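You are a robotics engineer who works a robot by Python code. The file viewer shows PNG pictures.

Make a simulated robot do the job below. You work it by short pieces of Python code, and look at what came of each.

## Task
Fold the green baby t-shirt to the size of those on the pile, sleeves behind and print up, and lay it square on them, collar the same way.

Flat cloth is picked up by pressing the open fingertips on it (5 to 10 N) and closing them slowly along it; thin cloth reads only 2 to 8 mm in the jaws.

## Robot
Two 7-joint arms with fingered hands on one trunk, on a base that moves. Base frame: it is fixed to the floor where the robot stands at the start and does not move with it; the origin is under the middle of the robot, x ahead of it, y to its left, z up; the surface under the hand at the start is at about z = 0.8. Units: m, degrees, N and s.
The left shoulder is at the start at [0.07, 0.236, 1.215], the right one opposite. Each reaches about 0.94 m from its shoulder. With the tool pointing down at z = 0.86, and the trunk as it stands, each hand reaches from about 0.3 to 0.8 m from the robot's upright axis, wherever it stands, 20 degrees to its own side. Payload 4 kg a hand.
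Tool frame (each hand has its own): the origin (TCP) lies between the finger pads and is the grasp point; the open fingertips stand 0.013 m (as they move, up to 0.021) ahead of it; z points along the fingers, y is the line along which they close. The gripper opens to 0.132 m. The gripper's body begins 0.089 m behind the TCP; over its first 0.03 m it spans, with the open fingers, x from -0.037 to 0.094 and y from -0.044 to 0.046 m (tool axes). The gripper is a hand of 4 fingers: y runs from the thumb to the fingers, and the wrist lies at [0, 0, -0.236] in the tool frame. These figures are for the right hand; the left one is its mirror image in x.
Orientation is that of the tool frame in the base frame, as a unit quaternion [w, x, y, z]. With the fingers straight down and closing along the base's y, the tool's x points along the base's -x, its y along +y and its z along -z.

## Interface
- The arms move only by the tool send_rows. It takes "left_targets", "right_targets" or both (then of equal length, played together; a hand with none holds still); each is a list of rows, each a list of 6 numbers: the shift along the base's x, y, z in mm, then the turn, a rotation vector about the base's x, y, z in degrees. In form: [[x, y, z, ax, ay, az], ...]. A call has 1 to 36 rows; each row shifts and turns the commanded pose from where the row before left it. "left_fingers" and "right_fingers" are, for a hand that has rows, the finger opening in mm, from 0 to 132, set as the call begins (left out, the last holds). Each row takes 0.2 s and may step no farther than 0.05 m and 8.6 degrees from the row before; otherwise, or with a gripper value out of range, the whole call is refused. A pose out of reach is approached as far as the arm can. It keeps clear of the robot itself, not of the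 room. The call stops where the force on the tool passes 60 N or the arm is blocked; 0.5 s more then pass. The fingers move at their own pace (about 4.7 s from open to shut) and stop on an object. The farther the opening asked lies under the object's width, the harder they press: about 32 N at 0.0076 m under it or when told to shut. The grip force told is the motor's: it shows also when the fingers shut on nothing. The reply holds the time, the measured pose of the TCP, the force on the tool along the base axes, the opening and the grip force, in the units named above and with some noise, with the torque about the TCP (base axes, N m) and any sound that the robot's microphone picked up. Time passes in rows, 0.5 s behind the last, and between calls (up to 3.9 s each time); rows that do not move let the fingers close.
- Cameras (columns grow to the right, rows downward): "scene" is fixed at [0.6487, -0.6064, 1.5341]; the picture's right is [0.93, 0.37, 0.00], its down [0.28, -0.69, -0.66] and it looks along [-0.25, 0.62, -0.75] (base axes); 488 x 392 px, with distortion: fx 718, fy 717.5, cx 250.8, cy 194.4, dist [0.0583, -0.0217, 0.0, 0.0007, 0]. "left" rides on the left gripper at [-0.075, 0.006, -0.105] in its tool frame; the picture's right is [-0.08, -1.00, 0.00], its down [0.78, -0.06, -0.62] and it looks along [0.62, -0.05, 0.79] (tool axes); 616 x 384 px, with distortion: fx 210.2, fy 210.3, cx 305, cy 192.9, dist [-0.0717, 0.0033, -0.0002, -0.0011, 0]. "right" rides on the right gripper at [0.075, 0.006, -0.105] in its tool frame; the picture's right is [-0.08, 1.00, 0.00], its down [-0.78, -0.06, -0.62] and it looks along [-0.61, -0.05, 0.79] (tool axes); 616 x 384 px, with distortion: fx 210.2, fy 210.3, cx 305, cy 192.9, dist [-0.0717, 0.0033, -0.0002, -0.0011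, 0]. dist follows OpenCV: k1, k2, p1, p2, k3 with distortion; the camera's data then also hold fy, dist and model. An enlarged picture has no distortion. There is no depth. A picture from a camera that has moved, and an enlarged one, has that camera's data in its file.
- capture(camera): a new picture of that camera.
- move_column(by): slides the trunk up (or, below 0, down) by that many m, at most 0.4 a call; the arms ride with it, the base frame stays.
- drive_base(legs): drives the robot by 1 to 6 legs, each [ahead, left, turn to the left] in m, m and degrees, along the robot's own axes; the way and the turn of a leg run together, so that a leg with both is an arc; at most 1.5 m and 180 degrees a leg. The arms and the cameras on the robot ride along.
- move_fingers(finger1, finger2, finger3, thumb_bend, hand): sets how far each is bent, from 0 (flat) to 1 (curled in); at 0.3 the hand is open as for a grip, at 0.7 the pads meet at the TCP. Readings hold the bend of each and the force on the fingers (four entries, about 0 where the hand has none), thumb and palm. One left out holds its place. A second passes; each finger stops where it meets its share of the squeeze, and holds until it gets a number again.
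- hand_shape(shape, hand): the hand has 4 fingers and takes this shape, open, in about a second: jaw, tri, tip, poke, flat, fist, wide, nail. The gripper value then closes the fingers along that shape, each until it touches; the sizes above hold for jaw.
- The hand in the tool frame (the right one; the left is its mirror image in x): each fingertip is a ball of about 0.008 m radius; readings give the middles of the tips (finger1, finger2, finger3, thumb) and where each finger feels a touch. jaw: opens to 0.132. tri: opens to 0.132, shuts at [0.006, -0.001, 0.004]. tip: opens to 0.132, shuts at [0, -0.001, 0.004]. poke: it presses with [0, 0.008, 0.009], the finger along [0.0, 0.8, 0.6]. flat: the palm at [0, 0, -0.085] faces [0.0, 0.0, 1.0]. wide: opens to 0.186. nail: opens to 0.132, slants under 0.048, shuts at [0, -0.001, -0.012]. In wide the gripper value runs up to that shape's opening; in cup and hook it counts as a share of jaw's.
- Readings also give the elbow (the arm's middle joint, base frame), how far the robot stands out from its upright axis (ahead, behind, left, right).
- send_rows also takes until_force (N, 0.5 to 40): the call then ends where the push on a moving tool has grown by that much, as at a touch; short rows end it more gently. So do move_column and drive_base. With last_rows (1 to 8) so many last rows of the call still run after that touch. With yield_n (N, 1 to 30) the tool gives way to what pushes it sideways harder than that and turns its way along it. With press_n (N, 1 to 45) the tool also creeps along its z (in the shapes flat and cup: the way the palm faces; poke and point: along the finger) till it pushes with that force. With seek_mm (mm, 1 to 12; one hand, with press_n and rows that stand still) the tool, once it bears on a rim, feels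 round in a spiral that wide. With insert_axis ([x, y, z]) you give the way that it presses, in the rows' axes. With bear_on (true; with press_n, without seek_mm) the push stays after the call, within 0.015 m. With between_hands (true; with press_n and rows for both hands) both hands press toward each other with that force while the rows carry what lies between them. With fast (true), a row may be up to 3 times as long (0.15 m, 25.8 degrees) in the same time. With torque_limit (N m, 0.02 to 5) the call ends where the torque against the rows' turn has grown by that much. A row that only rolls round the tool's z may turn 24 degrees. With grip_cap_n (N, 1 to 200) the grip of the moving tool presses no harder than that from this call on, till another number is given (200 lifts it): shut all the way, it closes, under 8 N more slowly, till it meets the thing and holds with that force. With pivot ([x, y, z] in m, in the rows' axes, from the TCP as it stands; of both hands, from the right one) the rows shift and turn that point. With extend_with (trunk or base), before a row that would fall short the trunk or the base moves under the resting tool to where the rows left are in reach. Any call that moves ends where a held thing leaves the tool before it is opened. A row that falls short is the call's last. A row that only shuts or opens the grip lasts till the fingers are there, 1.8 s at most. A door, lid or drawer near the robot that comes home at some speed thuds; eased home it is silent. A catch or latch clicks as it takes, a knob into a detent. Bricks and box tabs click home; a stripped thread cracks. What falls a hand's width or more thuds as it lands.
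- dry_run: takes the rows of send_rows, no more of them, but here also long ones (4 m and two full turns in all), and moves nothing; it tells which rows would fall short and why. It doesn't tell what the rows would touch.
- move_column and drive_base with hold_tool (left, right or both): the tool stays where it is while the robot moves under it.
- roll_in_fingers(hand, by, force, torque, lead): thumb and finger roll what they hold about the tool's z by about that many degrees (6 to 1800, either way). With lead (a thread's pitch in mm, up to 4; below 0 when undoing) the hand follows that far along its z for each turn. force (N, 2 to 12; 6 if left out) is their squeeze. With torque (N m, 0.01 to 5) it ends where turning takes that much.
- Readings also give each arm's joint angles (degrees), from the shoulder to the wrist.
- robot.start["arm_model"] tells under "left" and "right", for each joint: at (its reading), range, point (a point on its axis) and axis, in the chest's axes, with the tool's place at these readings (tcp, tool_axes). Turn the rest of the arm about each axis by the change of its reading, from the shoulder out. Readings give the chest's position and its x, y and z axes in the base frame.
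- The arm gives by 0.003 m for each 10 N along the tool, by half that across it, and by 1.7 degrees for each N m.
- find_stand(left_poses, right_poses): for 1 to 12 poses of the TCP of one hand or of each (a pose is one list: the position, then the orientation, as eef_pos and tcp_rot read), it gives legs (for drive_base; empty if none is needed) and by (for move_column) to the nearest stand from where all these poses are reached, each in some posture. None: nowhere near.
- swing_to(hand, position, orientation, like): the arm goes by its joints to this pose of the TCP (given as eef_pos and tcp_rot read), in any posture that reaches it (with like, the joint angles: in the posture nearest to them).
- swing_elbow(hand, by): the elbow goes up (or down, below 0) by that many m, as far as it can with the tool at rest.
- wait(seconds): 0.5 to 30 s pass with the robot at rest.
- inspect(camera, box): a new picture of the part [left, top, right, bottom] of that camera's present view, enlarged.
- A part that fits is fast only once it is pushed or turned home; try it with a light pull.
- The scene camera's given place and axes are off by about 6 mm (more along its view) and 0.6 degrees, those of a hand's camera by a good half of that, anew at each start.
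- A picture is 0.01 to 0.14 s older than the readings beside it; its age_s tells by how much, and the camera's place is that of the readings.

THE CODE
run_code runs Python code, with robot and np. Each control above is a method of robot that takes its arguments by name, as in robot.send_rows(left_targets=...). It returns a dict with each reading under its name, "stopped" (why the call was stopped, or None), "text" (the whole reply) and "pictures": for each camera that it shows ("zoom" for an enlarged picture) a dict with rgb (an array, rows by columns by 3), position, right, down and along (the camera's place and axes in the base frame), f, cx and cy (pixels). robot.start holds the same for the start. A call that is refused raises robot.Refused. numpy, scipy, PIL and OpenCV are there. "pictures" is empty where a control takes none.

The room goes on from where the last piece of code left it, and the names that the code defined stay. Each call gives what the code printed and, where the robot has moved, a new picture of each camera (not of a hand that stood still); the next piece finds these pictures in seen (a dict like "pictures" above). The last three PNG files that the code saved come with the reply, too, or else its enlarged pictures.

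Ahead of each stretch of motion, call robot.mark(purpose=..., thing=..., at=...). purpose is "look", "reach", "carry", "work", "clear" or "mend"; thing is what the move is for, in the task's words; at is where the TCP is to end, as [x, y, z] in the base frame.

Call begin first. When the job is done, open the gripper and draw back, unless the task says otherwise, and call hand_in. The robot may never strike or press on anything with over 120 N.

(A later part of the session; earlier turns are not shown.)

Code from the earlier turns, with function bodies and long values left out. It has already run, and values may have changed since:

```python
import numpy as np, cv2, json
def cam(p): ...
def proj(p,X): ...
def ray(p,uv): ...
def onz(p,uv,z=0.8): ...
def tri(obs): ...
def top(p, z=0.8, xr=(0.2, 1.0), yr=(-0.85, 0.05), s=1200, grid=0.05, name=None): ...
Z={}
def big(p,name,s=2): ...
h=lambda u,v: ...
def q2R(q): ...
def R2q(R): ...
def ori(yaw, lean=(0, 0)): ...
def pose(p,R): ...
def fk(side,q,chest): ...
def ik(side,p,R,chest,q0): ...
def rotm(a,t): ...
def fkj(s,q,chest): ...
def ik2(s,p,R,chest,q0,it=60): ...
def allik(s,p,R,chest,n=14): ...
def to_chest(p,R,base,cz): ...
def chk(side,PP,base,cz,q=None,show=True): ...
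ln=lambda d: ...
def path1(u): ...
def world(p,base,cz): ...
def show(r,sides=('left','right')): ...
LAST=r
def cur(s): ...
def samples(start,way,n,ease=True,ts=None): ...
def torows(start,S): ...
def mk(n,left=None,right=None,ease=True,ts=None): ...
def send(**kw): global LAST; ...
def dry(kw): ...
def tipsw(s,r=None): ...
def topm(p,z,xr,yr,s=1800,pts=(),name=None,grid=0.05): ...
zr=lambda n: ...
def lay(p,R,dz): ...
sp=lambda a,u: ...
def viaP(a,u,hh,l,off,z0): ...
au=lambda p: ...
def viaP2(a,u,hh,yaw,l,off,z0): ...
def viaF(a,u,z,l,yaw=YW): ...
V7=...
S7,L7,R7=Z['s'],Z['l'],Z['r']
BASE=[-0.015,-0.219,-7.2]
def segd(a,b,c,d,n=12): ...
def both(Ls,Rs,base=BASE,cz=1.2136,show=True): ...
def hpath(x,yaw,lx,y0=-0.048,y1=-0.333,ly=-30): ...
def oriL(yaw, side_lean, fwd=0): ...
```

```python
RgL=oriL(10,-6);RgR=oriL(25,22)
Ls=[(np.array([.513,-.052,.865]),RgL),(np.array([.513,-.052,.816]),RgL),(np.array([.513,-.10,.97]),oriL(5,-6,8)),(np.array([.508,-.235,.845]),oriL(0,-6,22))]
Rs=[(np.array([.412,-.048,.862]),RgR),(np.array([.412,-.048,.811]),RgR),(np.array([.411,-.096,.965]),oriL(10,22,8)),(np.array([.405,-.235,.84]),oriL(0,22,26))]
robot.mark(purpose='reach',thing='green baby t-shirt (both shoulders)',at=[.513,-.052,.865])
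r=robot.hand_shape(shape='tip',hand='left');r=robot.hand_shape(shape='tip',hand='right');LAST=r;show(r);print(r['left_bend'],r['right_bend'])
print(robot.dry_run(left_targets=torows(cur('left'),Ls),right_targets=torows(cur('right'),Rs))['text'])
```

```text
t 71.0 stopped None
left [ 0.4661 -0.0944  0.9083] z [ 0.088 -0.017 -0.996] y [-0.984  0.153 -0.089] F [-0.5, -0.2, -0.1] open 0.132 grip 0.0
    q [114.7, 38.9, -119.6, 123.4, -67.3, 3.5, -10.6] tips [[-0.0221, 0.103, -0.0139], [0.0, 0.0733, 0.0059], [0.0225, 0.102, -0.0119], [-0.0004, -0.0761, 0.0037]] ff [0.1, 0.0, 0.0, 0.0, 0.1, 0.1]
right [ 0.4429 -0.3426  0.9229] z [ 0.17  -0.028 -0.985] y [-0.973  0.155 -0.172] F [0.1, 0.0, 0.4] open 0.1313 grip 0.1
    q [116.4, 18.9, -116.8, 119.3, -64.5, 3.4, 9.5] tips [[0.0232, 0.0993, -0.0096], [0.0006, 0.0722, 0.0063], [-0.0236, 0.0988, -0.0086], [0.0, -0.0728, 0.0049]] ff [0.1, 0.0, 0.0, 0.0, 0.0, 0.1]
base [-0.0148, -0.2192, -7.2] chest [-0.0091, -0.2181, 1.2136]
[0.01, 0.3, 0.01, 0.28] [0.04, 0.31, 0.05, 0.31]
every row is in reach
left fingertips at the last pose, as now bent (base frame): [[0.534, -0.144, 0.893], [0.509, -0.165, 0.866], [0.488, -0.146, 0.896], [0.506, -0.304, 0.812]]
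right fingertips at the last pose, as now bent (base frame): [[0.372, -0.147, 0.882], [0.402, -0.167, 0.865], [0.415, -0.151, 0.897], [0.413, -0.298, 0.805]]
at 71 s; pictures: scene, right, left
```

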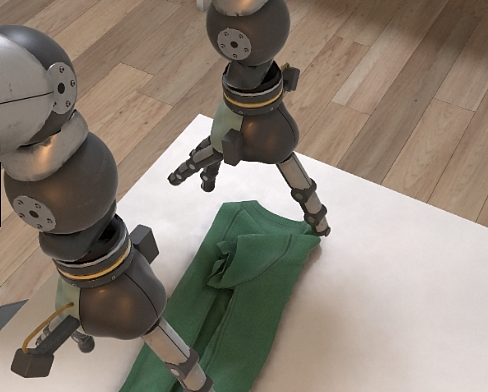

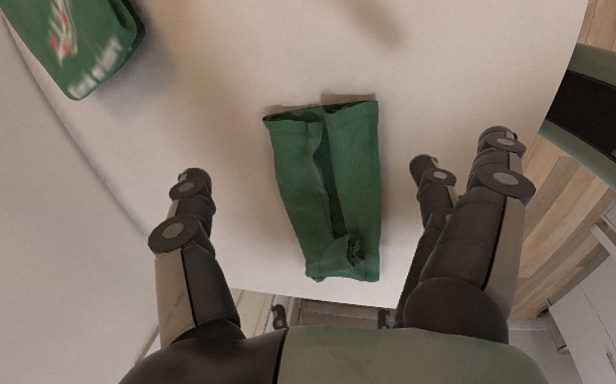

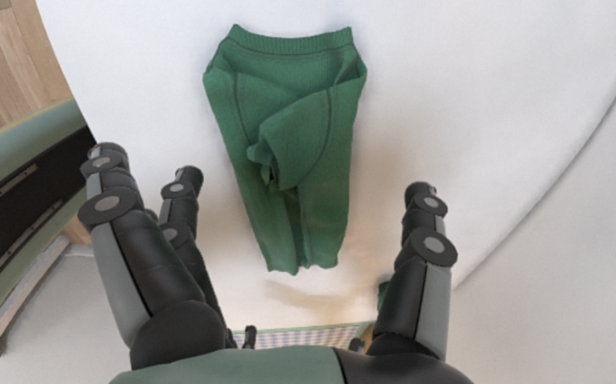

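```python
n=20
SL=samples(cur('left'),[(np.array([.515,-.055,.89]),oriL(22,-6)),Ls[0]],n,ts=[0,.55,1])
SR=samples(cur('right'),[(np.array([.415,-.19,.91]),oriL(45,22)),(np.array([.41,-.07,.885]),oriL(27,22)),Rs[0]],n,ts=[0,.45,.85,1])
both(SL[1::3],SR[1::3])
kw=dict(left_targets=torows(cur('left'),SL),right_targets=torows(cur('right'),SR));d=robot.dry_run(**kw);print(d['text'])
if d['text'].startswith('every row'):
    robot.mark(purpose='reach',thing='green baby t-shirt (both shoulders)',at=[.513,-.052,.865])
    r=send(**kw,left_fingers=34,right_fingers=34);show(r)
    V8={k:robot.capture(camera=k)['pictures'][k] for k in ('scene','left','right')}
    T=np.vstack([tipsw('left')[[1,3]],tipsw('right')[[1,3]]]);print(T)
    for k,n_ in (('left','b'),('right','c')): topm(V8[k],0.808,(0.34,0.58),(-0.2,0.04),s=3200,pts=T,name=n_+'.png',grid=0.02)
```

```text
L [ 117.   39. -124.  121.  -64.    6.  -21.] 0.0 20  R [ 115.   18. -115.  119.  -63.    3.   16.] 0.0 21 dist [0.253 0.25  0.242]
  L [ 117.   40. -126.  116.  -62.   10.  -42.] 0.0 21  R [ 112.   16. -112.  120.  -61.   -1.   31.] 0.0 23 dist [0.261 0.252 0.231]
  L [ 115.   40. -127.  109.  -63.   15.  -66.] 0.0 20  R [ 107.   12. -109.  120.  -58.   -8.   48.] 0.0 24 dist [0.267 0.253 0.219]
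  L [ 114.   38. -127.  104.  -64.   19.  -89.] 0.0 20  R [ 105.    2. -107.  115.  -60.  -13.   64.] 0.0 24 dist [0.247 0.235 0.192]
  L [ 112.   38. -127.  103.  -64.   18.  -94.] 0.0 20  R [ 102.   -9. -104.  106.  -65.  -14.   75.] 0.0 14 dist [0.218 0.21  0.163]
  L [ 111.   38. -127.  103.  -64.   17.  -98.] 0.0 20  R [ 100.  -17. -105.   98.  -67.  -15.   81.] 0.0 6 dist [0.202 0.202 0.153]
  L [ 110.   38. -127.  103.  -64.   16. -101.] 0.0 20  R [  96.  -19. -105.   93.  -68.  -17.   80.] 0.0 4 dist [0.194 0.202 0.149]
every row is in reach
left fingertips at the last pose, as now bent (base frame): [[0.519, 0.054, 0.875], [0.5, 0.02, 0.858], [0.474, 0.045, 0.879], [0.526, -0.127, 0.86]]
right fingertips at the last pose, as now bent (base frame): [[0.348, 0.032, 0.862], [0.384, 0.018, 0.856], [0.387, 0.05, 0.878], [0.445, -0.113, 0.857]]
t 75.5 stopped None
left [ 0.5125 -0.052   0.8651] z [-0.097 -0.016 -0.995] y [-0.174  0.985  0.001] F [0.0, 0.2, 0.1] open 0.0343 grip 0.0
    q [109.5, 38.0, -125.1, 103.6, -65.4, 15.0, -100.2] tips [[-0.0236, 0.1015, -0.0115], [-0.0001, 0.0244, 0.0049], [0.0232, 0.1021, -0.0114], [-0.0004, -0.0273, 0.0033]] ff [0.1, 0.0, 0.1, 0.0, 0.0, 0.0]
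right [ 0.4123 -0.048   0.8618] z [ 0.338  0.154 -0.928] y [-0.425  0.905 -0.004] F [0.0, 0.2, 0.3] open 0.0355 grip 0.0
    q [100.1, -20.0, -107.8, 94.9, -65.5, -14.2, 82.5] tips [[0.0232, 0.101, -0.0112], [0.0, 0.0256, 0.0048], [-0.0234, 0.0973, -0.0072], [0.0005, -0.0257, 0.0026]] ff [0.0, 0.1, 0.0, 0.0, 0.0, 0.0]
base [-0.0148, -0.2192, -7.2] chest [-0.0087, -0.2167, 1.2143]
[[ 0.5079 -0.028   0.8602]
 [ 0.5173 -0.0789  0.8618]
 [ 0.403  -0.0241  0.8572]
 [ 0.4237 -0.0711  0.8593]]
at 76 s; pictures: scene, right, left, b.png, c.png
```

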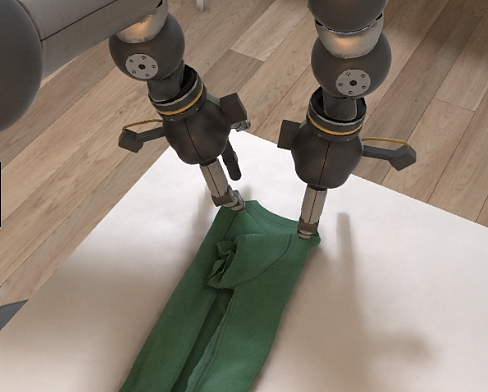

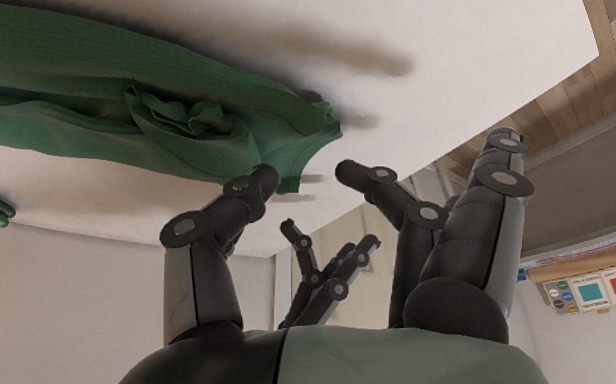

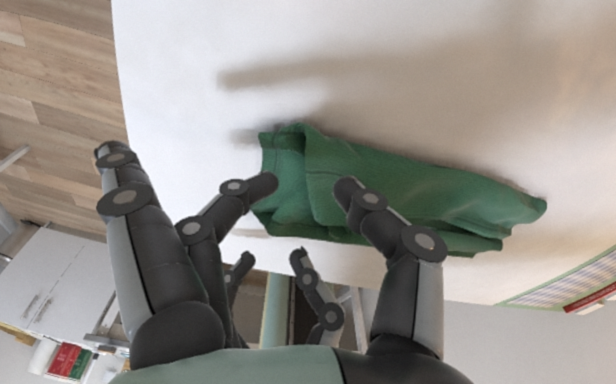

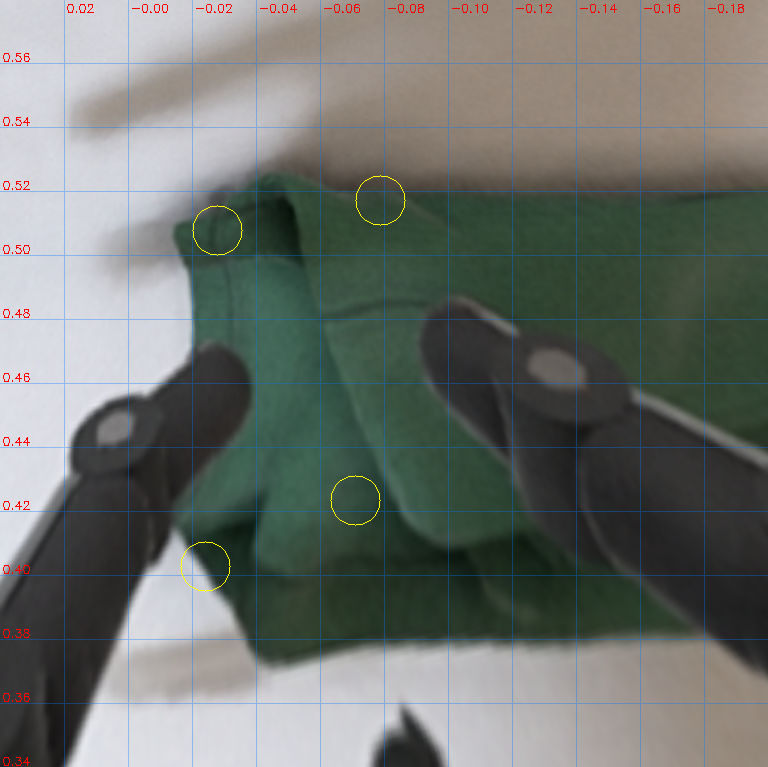

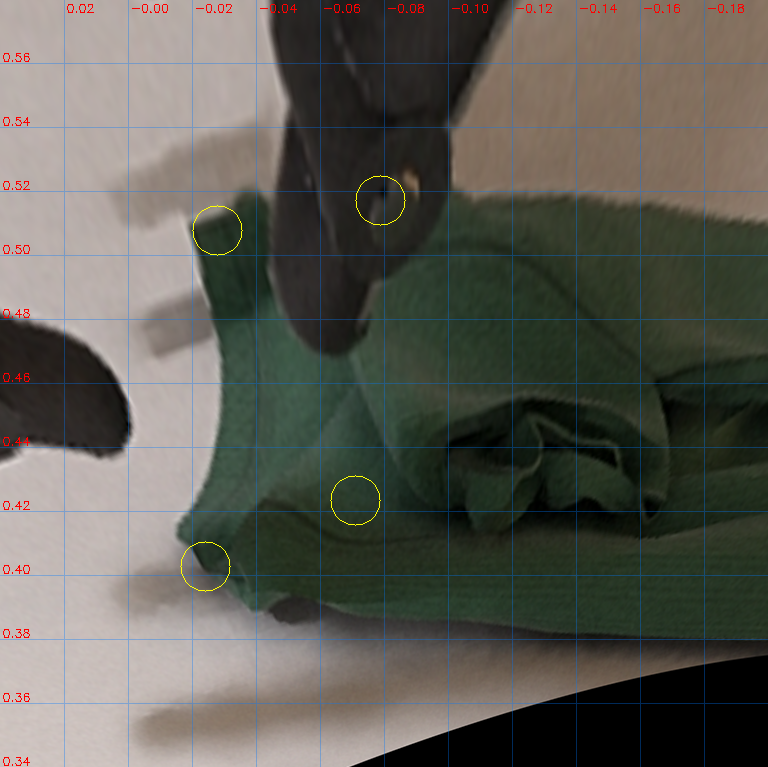

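```python
RgL=oriL(1,-8,1.5);RgR=oriL(24,22,1.5)
gl=np.array([.5055,-.051,.824]);gr=np.array([.410,-.052,.818])
kw=mk(6,left=[(gl+[0,0,.015],RgL),(gl,RgL)],right=[(gr+[0,0,.015],RgR),(gr,RgR)]);d=robot.dry_run(**kw);print(d['text'])
if d['text'].startswith('every row'):
    robot.mark(purpose='reach',thing='green baby t-shirt (both shoulders)',at=[.505,-.051,.816])
    r=send(**kw);show(r)
    try: r=send(left_targets=zr(7),right_targets=zr(7),press_n=6,insert_axis=[0,0,-1])
    except robot.Refused as e:
        print('refused',e);r=send(left_targets=zr(7),right_targets=zr(7),press_n=6)
    show(r)
    Z['r']=robot.inspect(camera='right',box=[180,100,420,250])['pictures']['zoom'];Z['l']=robot.inspect(camera='left',box=[190,100,430,250])['pictures']['zoom']
```

```text
every row is in reach
left fingertips at the last pose, as now bent (base frame): [[0.529, 0.05, 0.833], [0.505, -0.026, 0.819], [0.483, 0.05, 0.84], [0.506, -0.078, 0.819]]
right fingertips at the last pose, as now bent (base frame): [[0.346, 0.03, 0.822], [0.402, -0.028, 0.814], [0.388, 0.044, 0.835], [0.422, -0.075, 0.814]]
t 77.2 stopped None
left [ 0.5055 -0.0504  0.8234] z [-0.142  0.023 -0.99 ] y [-0.018  1.     0.025] F [-0.4, 0.2, 0.3] open 0.0343 grip 0.1
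    q [104.5, 34.9, -126.1, 99.9, -65.0, 14.1, -109.7] tips [[-0.0236, 0.1015, -0.0115], [-0.0001, 0.0244, 0.0049], [0.0232, 0.1021, -0.0114], [-0.0004, -0.0273, 0.0033]] ff [0.1, 0.0, 0.0, 0.0, 0.1, 0.0]
right [ 0.4103 -0.0513  0.8177] z [ 0.333  0.171 -0.927] y [-0.41   0.912  0.021] F [0.3, 0.0, 0.4] open 0.0355 grip 0.1
    q [93.2, -18.8, -110.4, 93.5, -63.5, -20.0, 80.2] tips [[0.0232, 0.1019, -0.0119], [0.0, 0.0256, 0.0048], [-0.0233, 0.1018, -0.0118], [0.0005, -0.0257, 0.0026]] ff [0.1, 0.0, 0.0, 0.0, 0.1, 0.1]
base [-0.0148, -0.2192, -7.2] chest [-0.0086, -0.2167, 1.2117]
t 79.0 stopped None
left [ 0.5059 -0.0515  0.8189] z [-0.142  0.017 -0.99 ] y [-0.017  1.     0.019] F [-0.9, 0.5, 8.2] open 0.0334 grip 0.1
    q [103.8, 34.8, -126.2, 99.2, -64.4, 13.9, -110.1] tips [[-0.0236, 0.1015, -0.0115], [-0.0001, 0.0244, 0.0049], [0.0232, 0.1021, -0.0114], [-0.0008, -0.0264, 0.0035]] ff [0.0, 0.0, 0.0, 0.1, 0.0, 0.1]
right [ 0.4101 -0.0518  0.8132] z [ 0.337  0.17  -0.926] y [-0.403  0.915  0.022] F [0.5, 0.2, 6.1] open 0.0346 grip 0.0
    q [92.5, -19.0, -111.0, 93.0, -63.3, -20.6, 80.3] tips [[0.0232, 0.1019, -0.0119], [0.0, 0.0256, 0.0048], [-0.0233, 0.1018, -0.0118], [0.0004, -0.026, 0.0048]] ff [0.0, 0.0, 0.1, 0.0, 0.0, 0.0]
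base [-0.0148, -0.2192, -7.2] chest [-0.01, -0.217, 1.2119]
at 79 s; pictures: scene, right, left, 116_zoom.png, 117_zoom.png
```

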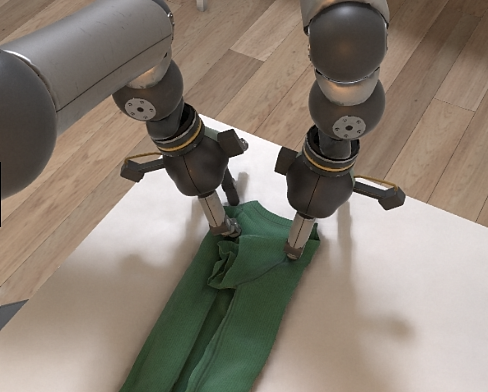

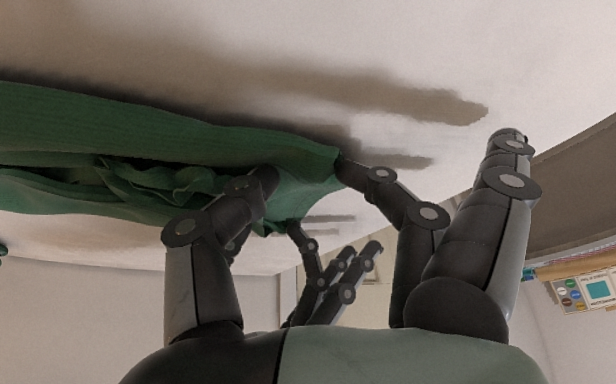

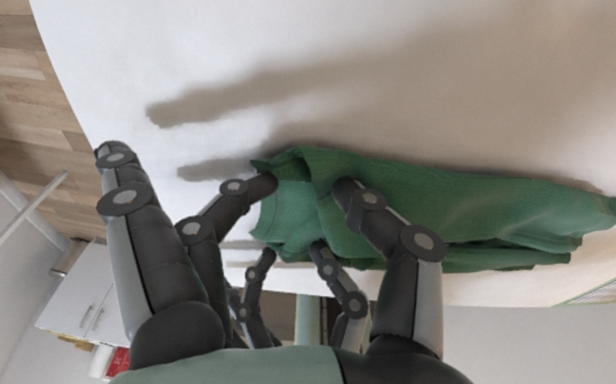

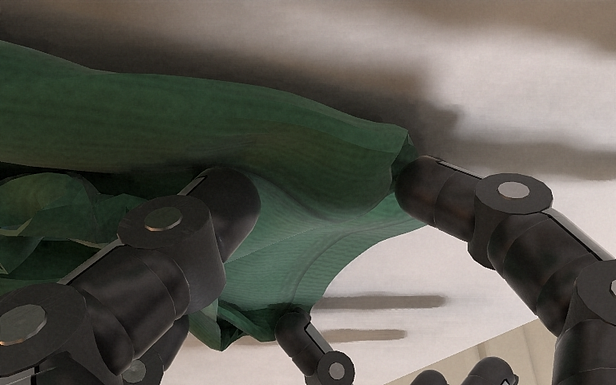

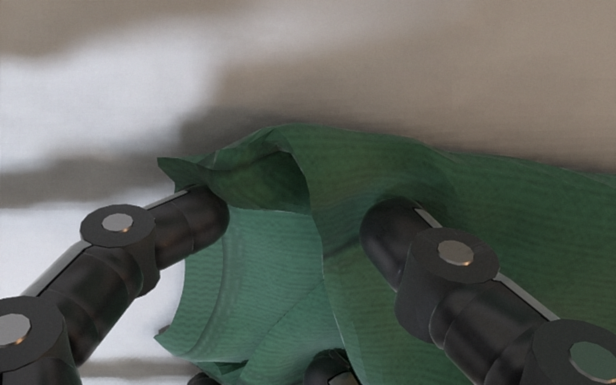

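```python
robot.mark(purpose='work',thing='green baby t-shirt (fold the collar half over the hem half)',at=[.505,-.235,.845])
r=send(left_targets=zr(8),right_targets=zr(8),left_fingers=0,right_fingers=0,press_n=7,insert_axis=[0,0,-1],grip_cap_n=20);show(r)
pl,Rl=cur('left');pr,Rr=cur('right')
r=send(**mk(5,left=[(pl+[0,-.004,.05],oriL(1,-8,3))],right=[(pr+[0,-.004,.05],oriL(22,22,3))]));show(r)
Z['r']=robot.inspect(camera='right',box=[140,90,420,270])['pictures']['zoom'];Z['l']=robot.inspect(camera='left',box=[190,100,470,280])['pictures']['zoom']
```

```text
t 83.3 stopped None
left [ 0.5058 -0.0519  0.8193] z [-0.142  0.019 -0.99 ] y [-0.017  1.     0.021] F [-0.6, -0.9, 6.6] open 0.0 grip 20.1
    q [103.8, 34.8, -126.1, 99.3, -64.5, 13.9, -110.0] tips [[-0.0229, 0.0782, 0.0037], [-0.0001, 0.0053, 0.006], [0.0233, 0.0779, 0.0038], [-0.0007, -0.0116, 0.0045]] ff [0.0, 0.1, 0.0, 0.0, 0.0, 0.0]
right [ 0.4105 -0.0523  0.8132] z [ 0.337  0.17  -0.926] y [-0.403  0.915  0.022] F [1.9, -0.4, 7.2] open 0.0 grip 19.5
    q [92.5, -18.8, -110.9, 93.1, -63.2, -20.7, 80.3] tips [[0.0224, 0.0809, 0.0035], [-0.0003, 0.0056, 0.0057], [-0.0229, 0.0805, 0.0033], [-0.0001, -0.014, 0.0028]] ff [0.6, 0.0, 0.0, 0.1, 0.0, 0.0]
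base [-0.0148, -0.2192, -7.2] chest [-0.0097, -0.2174, 1.2119]
t 84.8 stopped None
left [ 0.5056 -0.0546  0.8658] z [-0.146  0.051 -0.988] y [-0.014  0.998  0.053] F [-0.2, 0.2, 0.1] open 0.0 grip 19.8
    q [108.7, 34.2, -124.1, 101.4, -69.9, 17.4, -108.4] tips [[-0.0229, 0.0782, 0.0037], [-0.0001, 0.0053, 0.006], [0.0233, 0.0779, 0.0038], [-0.0007, -0.0116, 0.0045]] ff [0.1, 0.0, 0.1, 0.0, 0.0, 0.1]
right [ 0.41   -0.0557  0.8611] z [ 0.325  0.187 -0.927] y [-0.39   0.92   0.048] F [0.2, 0.1, 0.1] open 0.0 grip 19.8
    q [96.5, -15.9, -104.9, 97.5, -67.4, -17.6, 83.1] tips [[0.0232, 0.078, 0.0023], [-0.0003, 0.0056, 0.0057], [-0.0229, 0.0776, 0.0042], [-0.0003, -0.0127, 0.0031]] ff [0.1, 0.1, 0.0, 0.0, 0.0, 0.0]
base [-0.0149, -0.2192, -7.2] chest [-0.0088, -0.217, 1.2117]
at 85 s; pictures: scene, right, left, 121_zoom.png, 122_zoom.png
```

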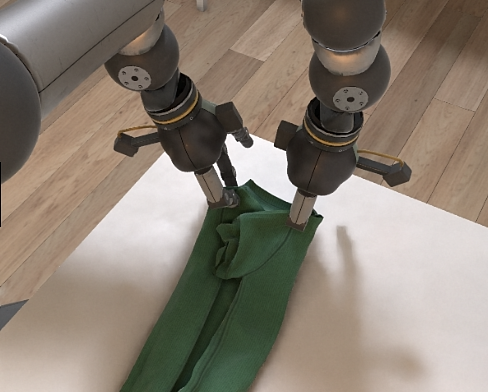

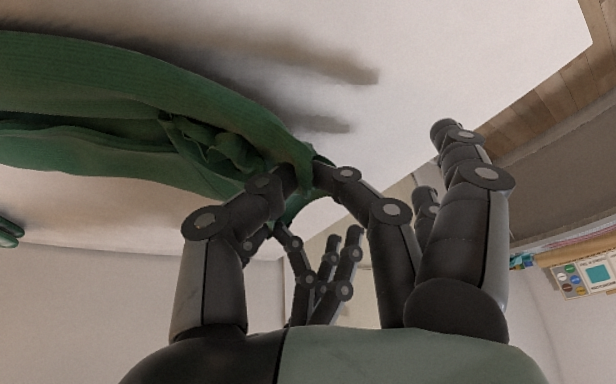

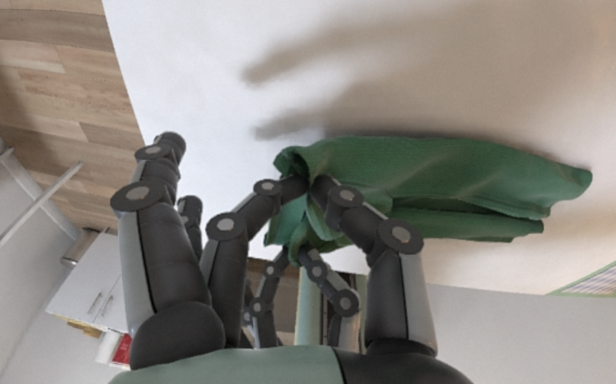

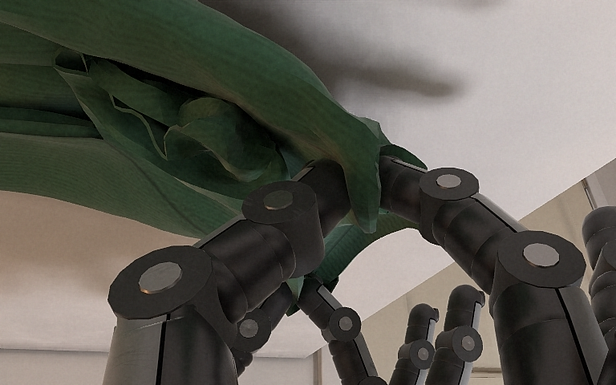

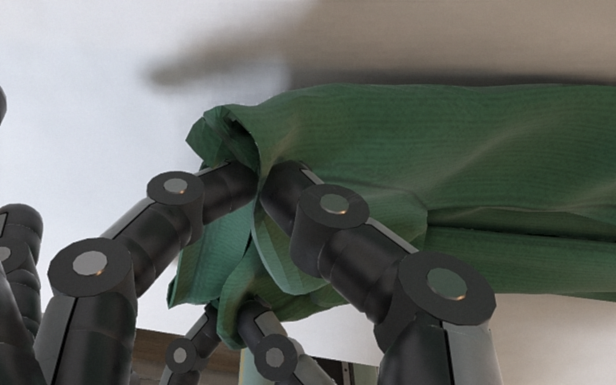

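```python
wl=[(np.array([.506,-.068,.92]),oriL(1,-8,6)),(np.array([.506,-.10,.958]),oriL(0,-8,10))]
wr=[(np.array([.410,-.068,.914]),oriL(16,22,6)),(np.array([.409,-.10,.952]),oriL(9,22,10))]
kw=mk(9,left=wl,right=wr);d=robot.dry_run(**kw);print(d['text'][:200])
if d['text'].startswith('every row'):
    r=send(**kw);show(r)
    V9={k:robot.capture(camera=k)['pictures'][k] for k in ('scene','left','right')}
    for k,n_ in (('scene','a'),('left','b'),('right','c')): topm(V9[k],0.805,(0.33,0.6),(-0.36,0.0),s=2600,name=n_+'.png',grid=0.02)
```

```text
every row is in reach
left fingertips at the last pose, as now bent (base frame): [[0.529, -0.023, 0.965], [0.505, -0.094, 0.953], [0.484, -0.023, 0.971], [0.505, -0.111, 0.952]]
right fingertips at t
t 87.3 stopped None
left [ 0.5069 -0.1002  0.9585] z [-0.132  0.173 -0.976] y [0.008 0.985 0.173] F [0.1, 0.2, 0.0] open 0.0 grip 20.4
    q [121.4, 20.7, -126.8, 100.0, -73.5, 30.2, -102.6] tips [[-0.0229, 0.0782, 0.0037], [0.0002, 0.006, 0.0066], [0.0233, 0.0779, 0.0038], [-0.0003, -0.0108, 0.0034]] ff [0.0, 0.1, 0.0, 0.0, 0.0, 0.1]
right [ 0.4093 -0.0999  0.9519] z [ 0.339  0.232 -0.912] y [-0.182  0.967  0.178] F [0.1, 0.4, 0.2] open 0.0 grip 19.6
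    q [105.8, -5.2, -97.1, 111.2, -70.3, -12.1, 101.1] tips [[0.0232, 0.078, 0.0023], [-0.0003, 0.0056, 0.0057], [-0.0229, 0.0776, 0.0042], [-0.0003, -0.0127, 0.0031]] ff [0.0, 0.1, 0.0, 0.0, 0.0, 0.0]
base [-0.0148, -0.2192, -7.2] chest [-0.0087, -0.2178, 1.2141]
at 88 s; pictures: scene, right, left, a.png, b.png, c.png
```

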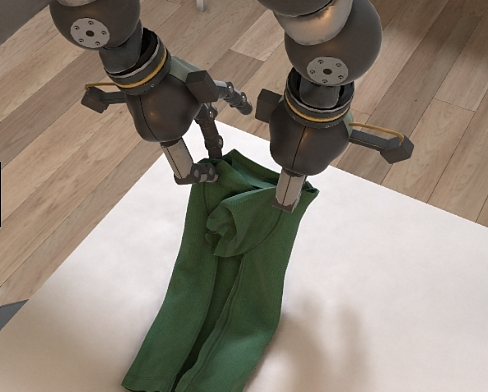

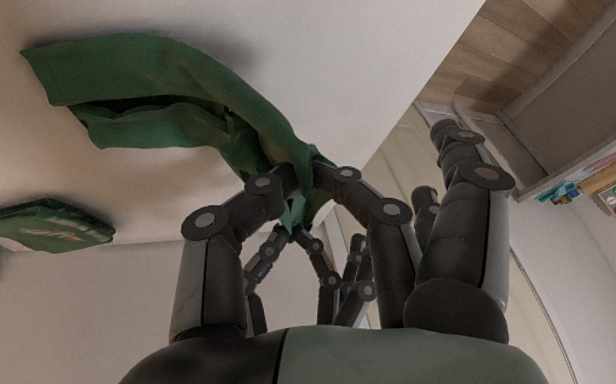

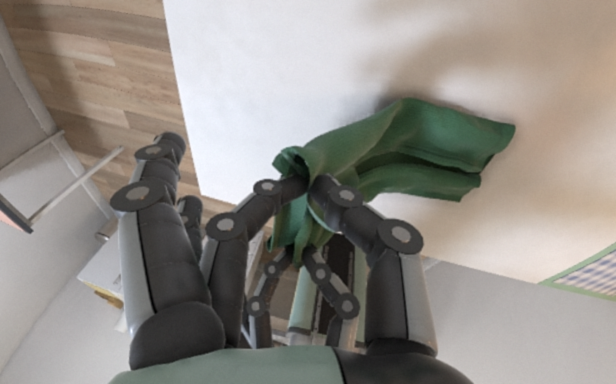

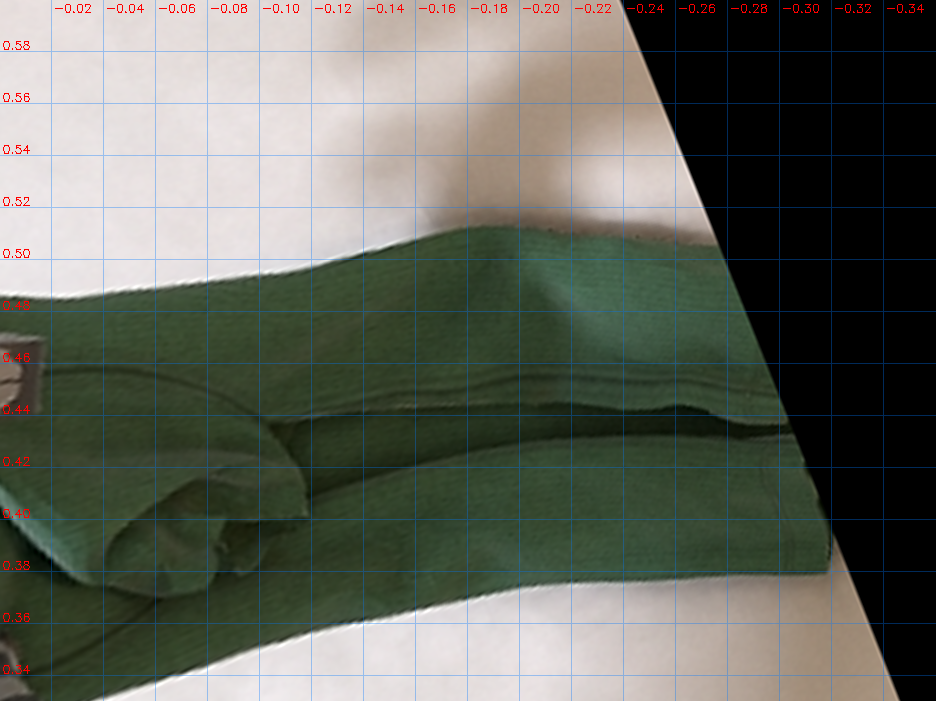

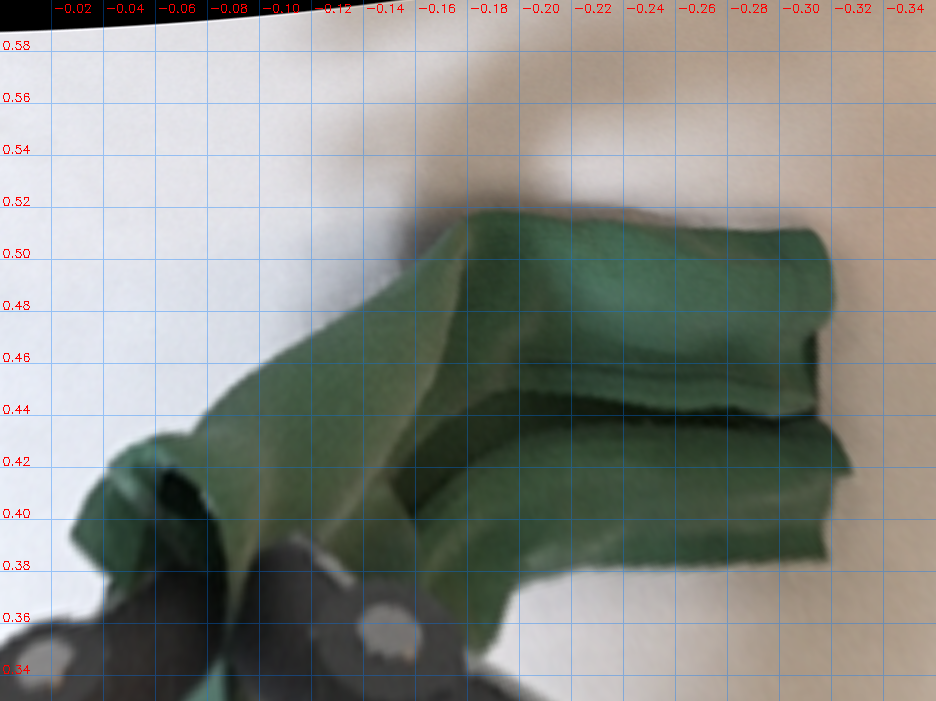

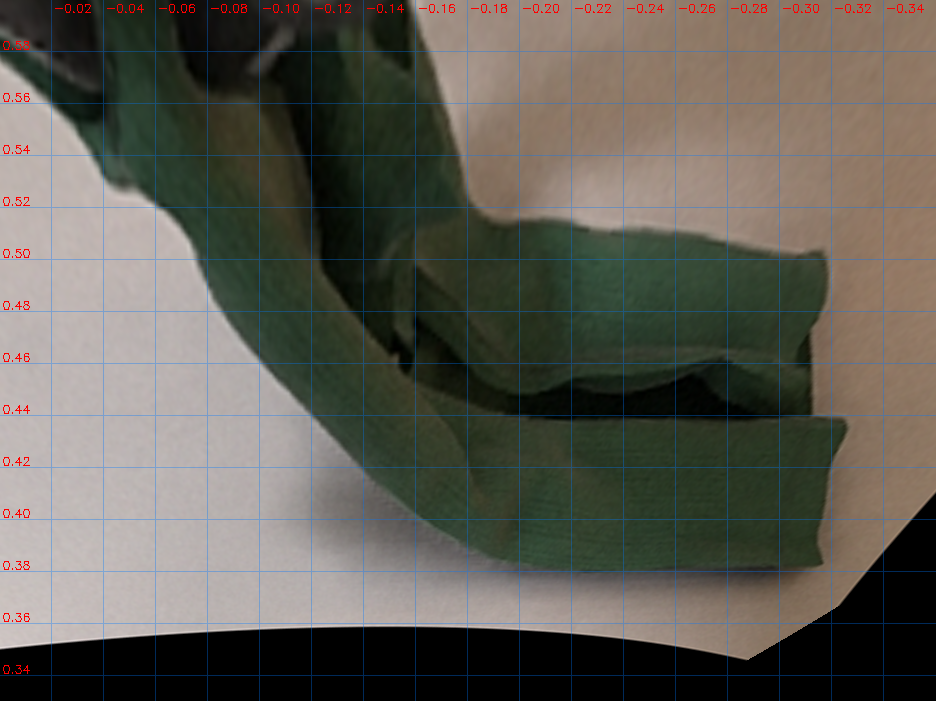

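```python
pts=[(-.135,.942,12,0.002),(-.185,.933,14,0.005),(-.235,.905,16,0.007),(-.268,.868,17,0.008),(-.278,.848,18,0.008)]
wl=[(np.array([.5065-dx,y,z]),oriL(0,-7,f)) for y,z,f,dx in pts]
wr=[(np.array([.409-dx,y,z-.006]),oriL(yw,22,f*1.3)) for (y,z,f,dx),yw in zip(pts,(6,2,-2,-5,-6))]
kw=mk(16,left=wl,right=wr);d=robot.dry_run(**kw);print(d['text'])
if d['text'].startswith('every row'):
    robot.mark(purpose='work',thing='green baby t-shirt (fold the collar half over the hem half)',at=[float(x) for x in wl[-1][0]])
    r=send(**kw);show(r)
    V10={k:robot.capture(camera=k)['pictures'][k] for k in ('scene','left','right')}
    Z['r']=robot.inspect(camera='right',box=[180,60,560,280])['pictures']['zoom'];Z['l']=robot.inspect(camera='left',box=[80,60,440,280])['pictures']['zoom']
    big(Z['r'],'b.png');big(Z['l'],'c.png');topm(V10['scene'],0.82,(0.33,0.6),(-0.36,-0.06),s=2600,name='a.png',grid=0.02)
```

```text
every row is in reach
left fingertips at the last pose, as now bent (base frame): [[0.522, -0.202, 0.865], [0.497, -0.271, 0.844], [0.477, -0.203, 0.871], [0.497, -0.287, 0.84]]
right fingertips at the last pose, as now bent (base frame): [[0.383, -0.201, 0.861], [0.403, -0.271, 0.839], [0.425, -0.209, 0.877], [0.402, -0.289, 0.835]]
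t 91.8 stopped None
left [ 0.4978 -0.278   0.847 ] z [-0.12   0.31  -0.943] y [0.023 0.951 0.309] F [0.1, 0.0, 0.3] open 0.0 grip 20.4
    q [104.4, -15.9, -132.0, 67.3, -72.2, 36.2, -96.5] tips [[-0.0229, 0.0782, 0.0037], [0.0002, 0.006, 0.0066], [0.0233, 0.0779, 0.0038], [-0.0003, -0.0108, 0.0034]] ff [0.0, 0.0, 0.0, 0.1, 0.0, 0.0]
right [ 0.4014 -0.2783  0.8429] z [ 0.408  0.343 -0.846] y [0.015 0.924 0.382] F [-0.1, 0.7, 0.4] open 0.0 grip 20.1
    q [88.3, 33.0, -111.1, 132.2, -48.5, -38.7, 83.9] tips [[0.0232, 0.078, 0.0023], [-0.0003, 0.0056, 0.0057], [-0.0229, 0.0776, 0.0042], [-0.0003, -0.0127, 0.0031]] ff [0.0, 0.0, 0.0, 0.0, 0.0, 0.1]
base [-0.0148, -0.2192, -7.2] chest [-0.0089, -0.2199, 1.2138]
at 94 s; pictures: scene, right, left, b.png, c.png, a.png
```

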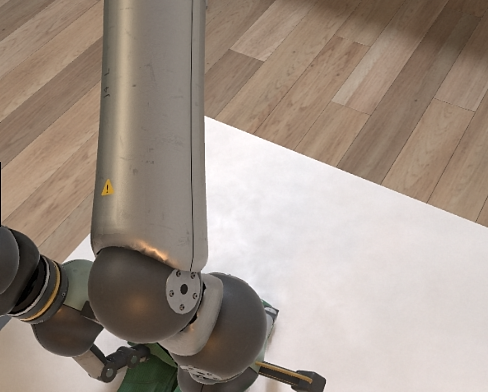

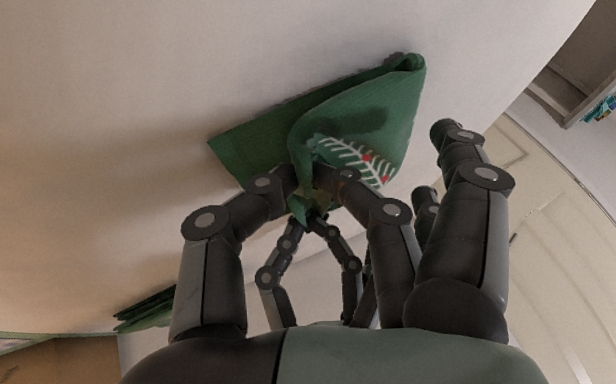

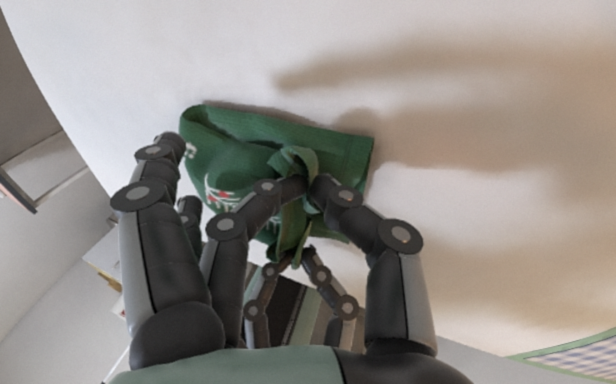

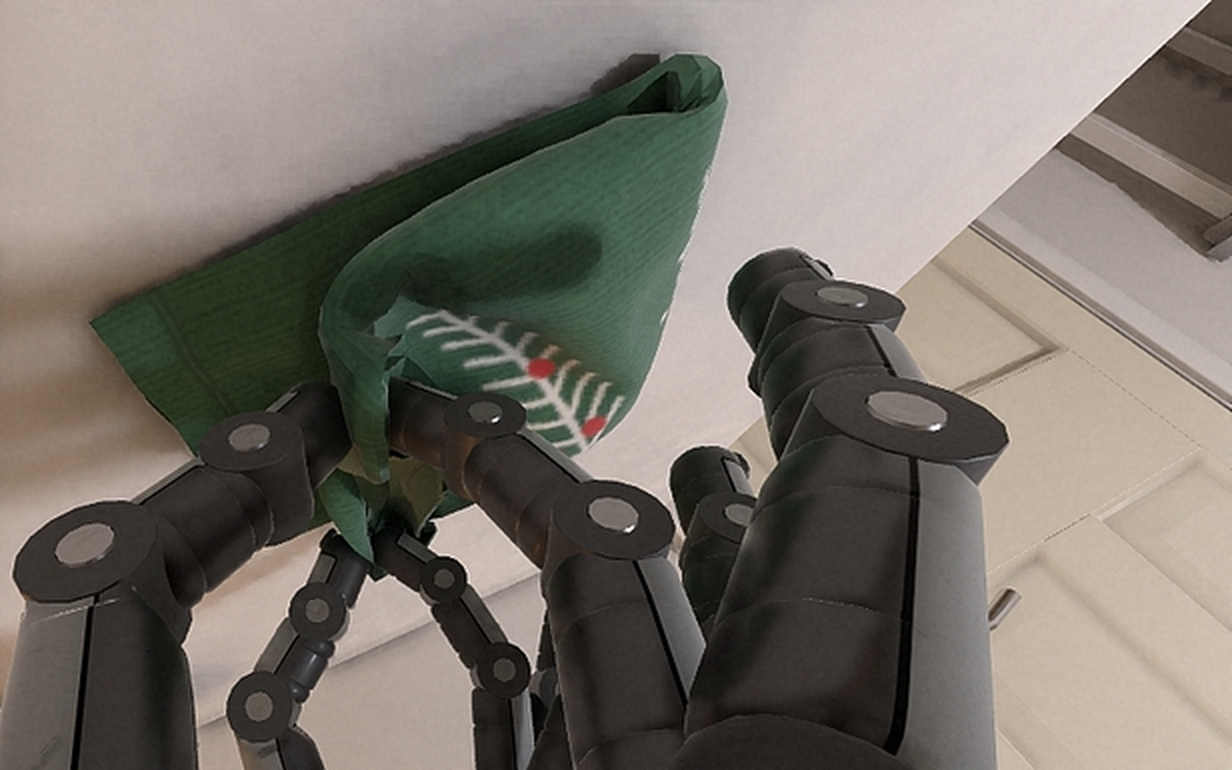

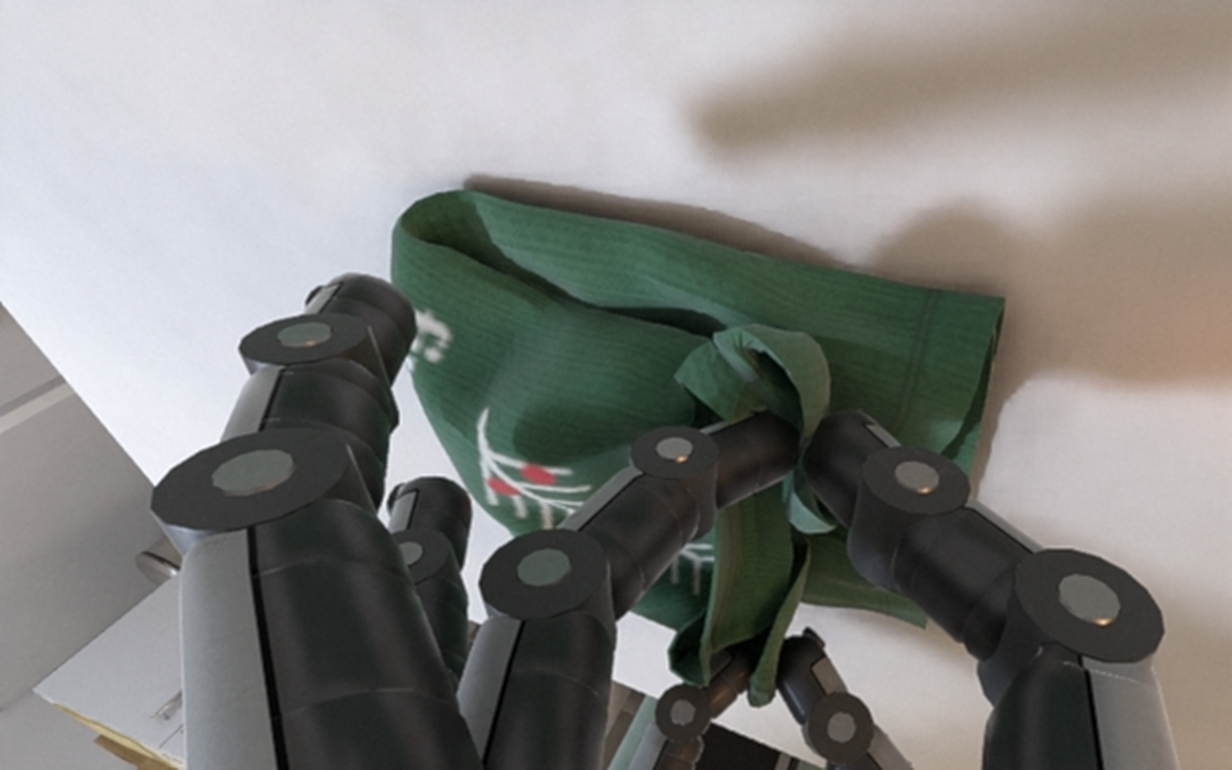

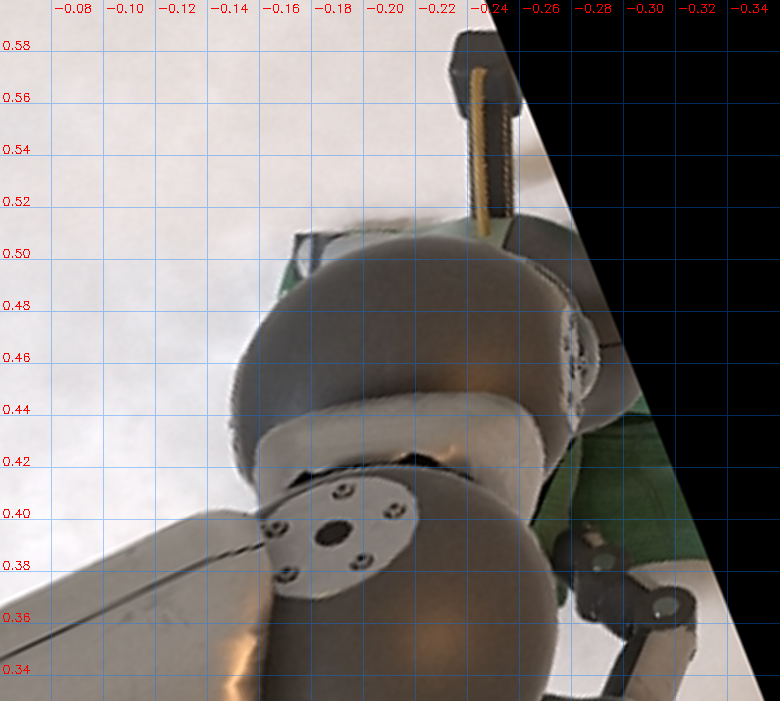

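```python
R10,L10=Z['r'],Z['l']
print('hemN',onz(R10,h(91,322),0.802)[0],onz(L10,h(925,625),0.805)[0],tri([(R10,h(91,322)),(L10,h(925,625))]))
print('hemF',onz(L10,h(1004,298),0.806)[0])
print('loopN',onz(R10,h(715,62),0.808)[0],onz(R10,h(724,95),0.816)[0],onz(R10,h(675,56),0.80)[0])
print('loopF',onz(L10,h(400,215),0.814)[0],onz(L10,h(391,260),0.824)[0],onz(L10,h(465,190),0.804)[0])
print('dot3',tri([(R10,h(541,369)),(V10['left'],[228,196])]) )
print('dot2',tri([(R10,h(596,426)),(L10,h(503,487))]))
print('tipF?',onz(L10,h(675,378),0.84)[0])
topm(V10['left'],0.81,(0.33,0.6),(-0.38,-0.08),s=2600,name='a.png',grid=0.02);topm(V10['right'],0.805,(0.33,0.6),(-0.38,-0.08),s=2600,name='b.png',grid=0.02)
```

```text
hemN [ 0.3791 -0.322   0.802 ] [ 0.3915 -0.3207  0.805 ] (array([ 0.3819, -0.3222,  0.7986]), [0.0007, 0.0007])
hemF [ 0.5175 -0.3121  0.806 ]
loopN [ 0.3691 -0.1767  0.808 ] [ 0.3712 -0.1797  0.816 ] [ 0.3703 -0.1804  0.8   ]
loopF [ 0.5101 -0.1616  0.814 ] [ 0.5031 -0.1646  0.824 ] [ 0.5153 -0.1753  0.804 ]
dot3 (array([ 0.4436, -0.2068,  0.8247]), [0.008, 0.008])
dot2 (array([ 0.4546, -0.2009,  0.8429]), [0.0038, 0.0038])
tipF? [ 0.5022 -0.2508  0.84  ]
at 94 s; pictures: a.png, b.png
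```

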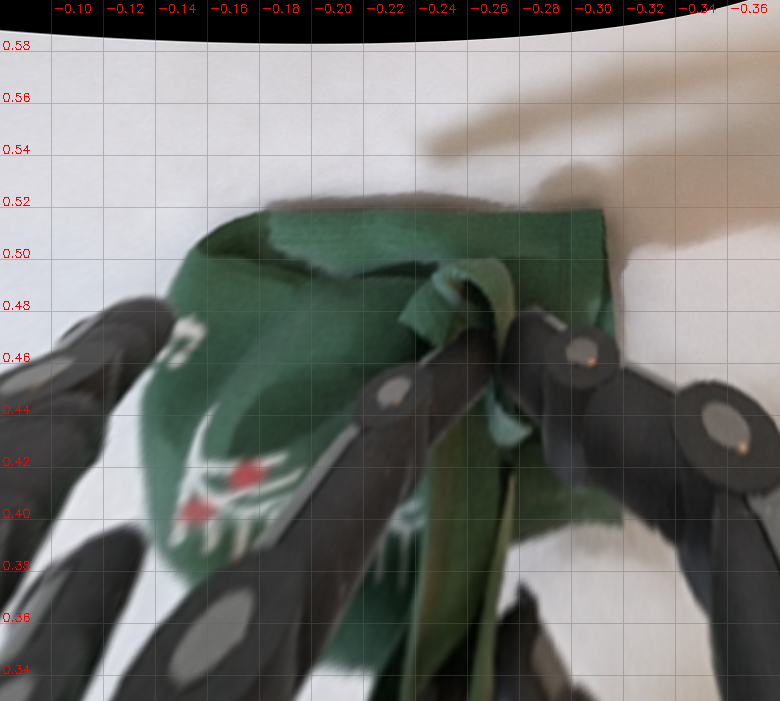

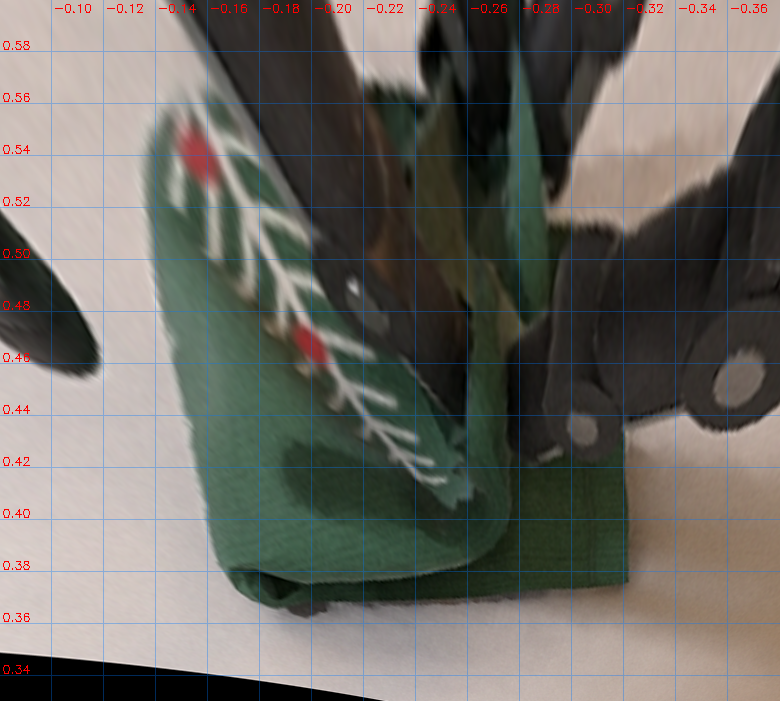

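```python
wl=[(np.array([.499,-.291,.839]),oriL(0,-6,19))];wr=[(np.array([.400,-.294,.834]),oriL(-6,22,26))]
kw=mk(4,left=wl,right=wr);d=robot.dry_run(**kw);print(d['text'])
if d['text'].startswith('every row'):
    r=send(**kw)
    robot.mark(purpose='clear',thing='green baby t-shirt (let the shoulders go)',at=[.499,-.291,.839])
    r=send(left_targets=zr(7),right_targets=zr(7),left_fingers=44,right_fingers=40);show(r)
    Z['r']=robot.inspect(camera='right',box=[160,60,520,280])['pictures']['zoom'];Z['l']=robot.inspect(camera='left',box=[100,60,460,280])['pictures']['zoom']
    big(Z['r'],'b.png');big(Z['l'],'c.png')
```

```text
every row is in reach
left fingertips at the last pose, as now bent (base frame): [[0.523, -0.216, 0.859], [0.499, -0.283, 0.836], [0.477, -0.216, 0.864], [0.498, -0.3, 0.832]]
right fingertips at the last pose, as now bent (base frame): [[0.381, -0.218, 0.856], [0.402, -0.287, 0.831], [0.423, -0.226, 0.872], [0.4, -0.304, 0.825]]
t 99.7 stopped None
left [ 0.4992 -0.2912  0.8399] z [-0.108  0.327 -0.939] y [0.018 0.945 0.327] F [0.0, 0.2, 0.5] open 0.0454 grip 0.0
    q [102.9, -19.6, -134.0, 62.8, -72.7, 37.5, -97.1] tips [[-0.0232, 0.1023, -0.0118], [0.0002, 0.0305, 0.0049], [0.0228, 0.1033, -0.0114], [-0.0003, -0.0322, 0.003]] ff [0.0, 0.1, 0.0, 0.0, 0.0, 0.0]
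right [ 0.4004 -0.2938  0.8339] z [ 0.404  0.392 -0.827] y [0.013 0.901 0.433] F [0.1, 0.7, 0.3] open 0.0396 grip 0.0
    q [85.0, 40.5, -111.9, 132.6, -39.8, -37.9, 72.4] tips [[0.0228, 0.1024, -0.0124], [0.0007, 0.0285, 0.0058], [-0.0228, 0.1023, -0.0114], [0.0001, -0.0285, 0.0029]] ff [0.1, 0.0, 0.0, 0.0, 0.1, 0.0]
base [-0.0148, -0.2192, -7.2] chest [-0.0089, -0.2203, 1.2137]
at 100 s; pictures: scene, right, left, b.png, c.png
```

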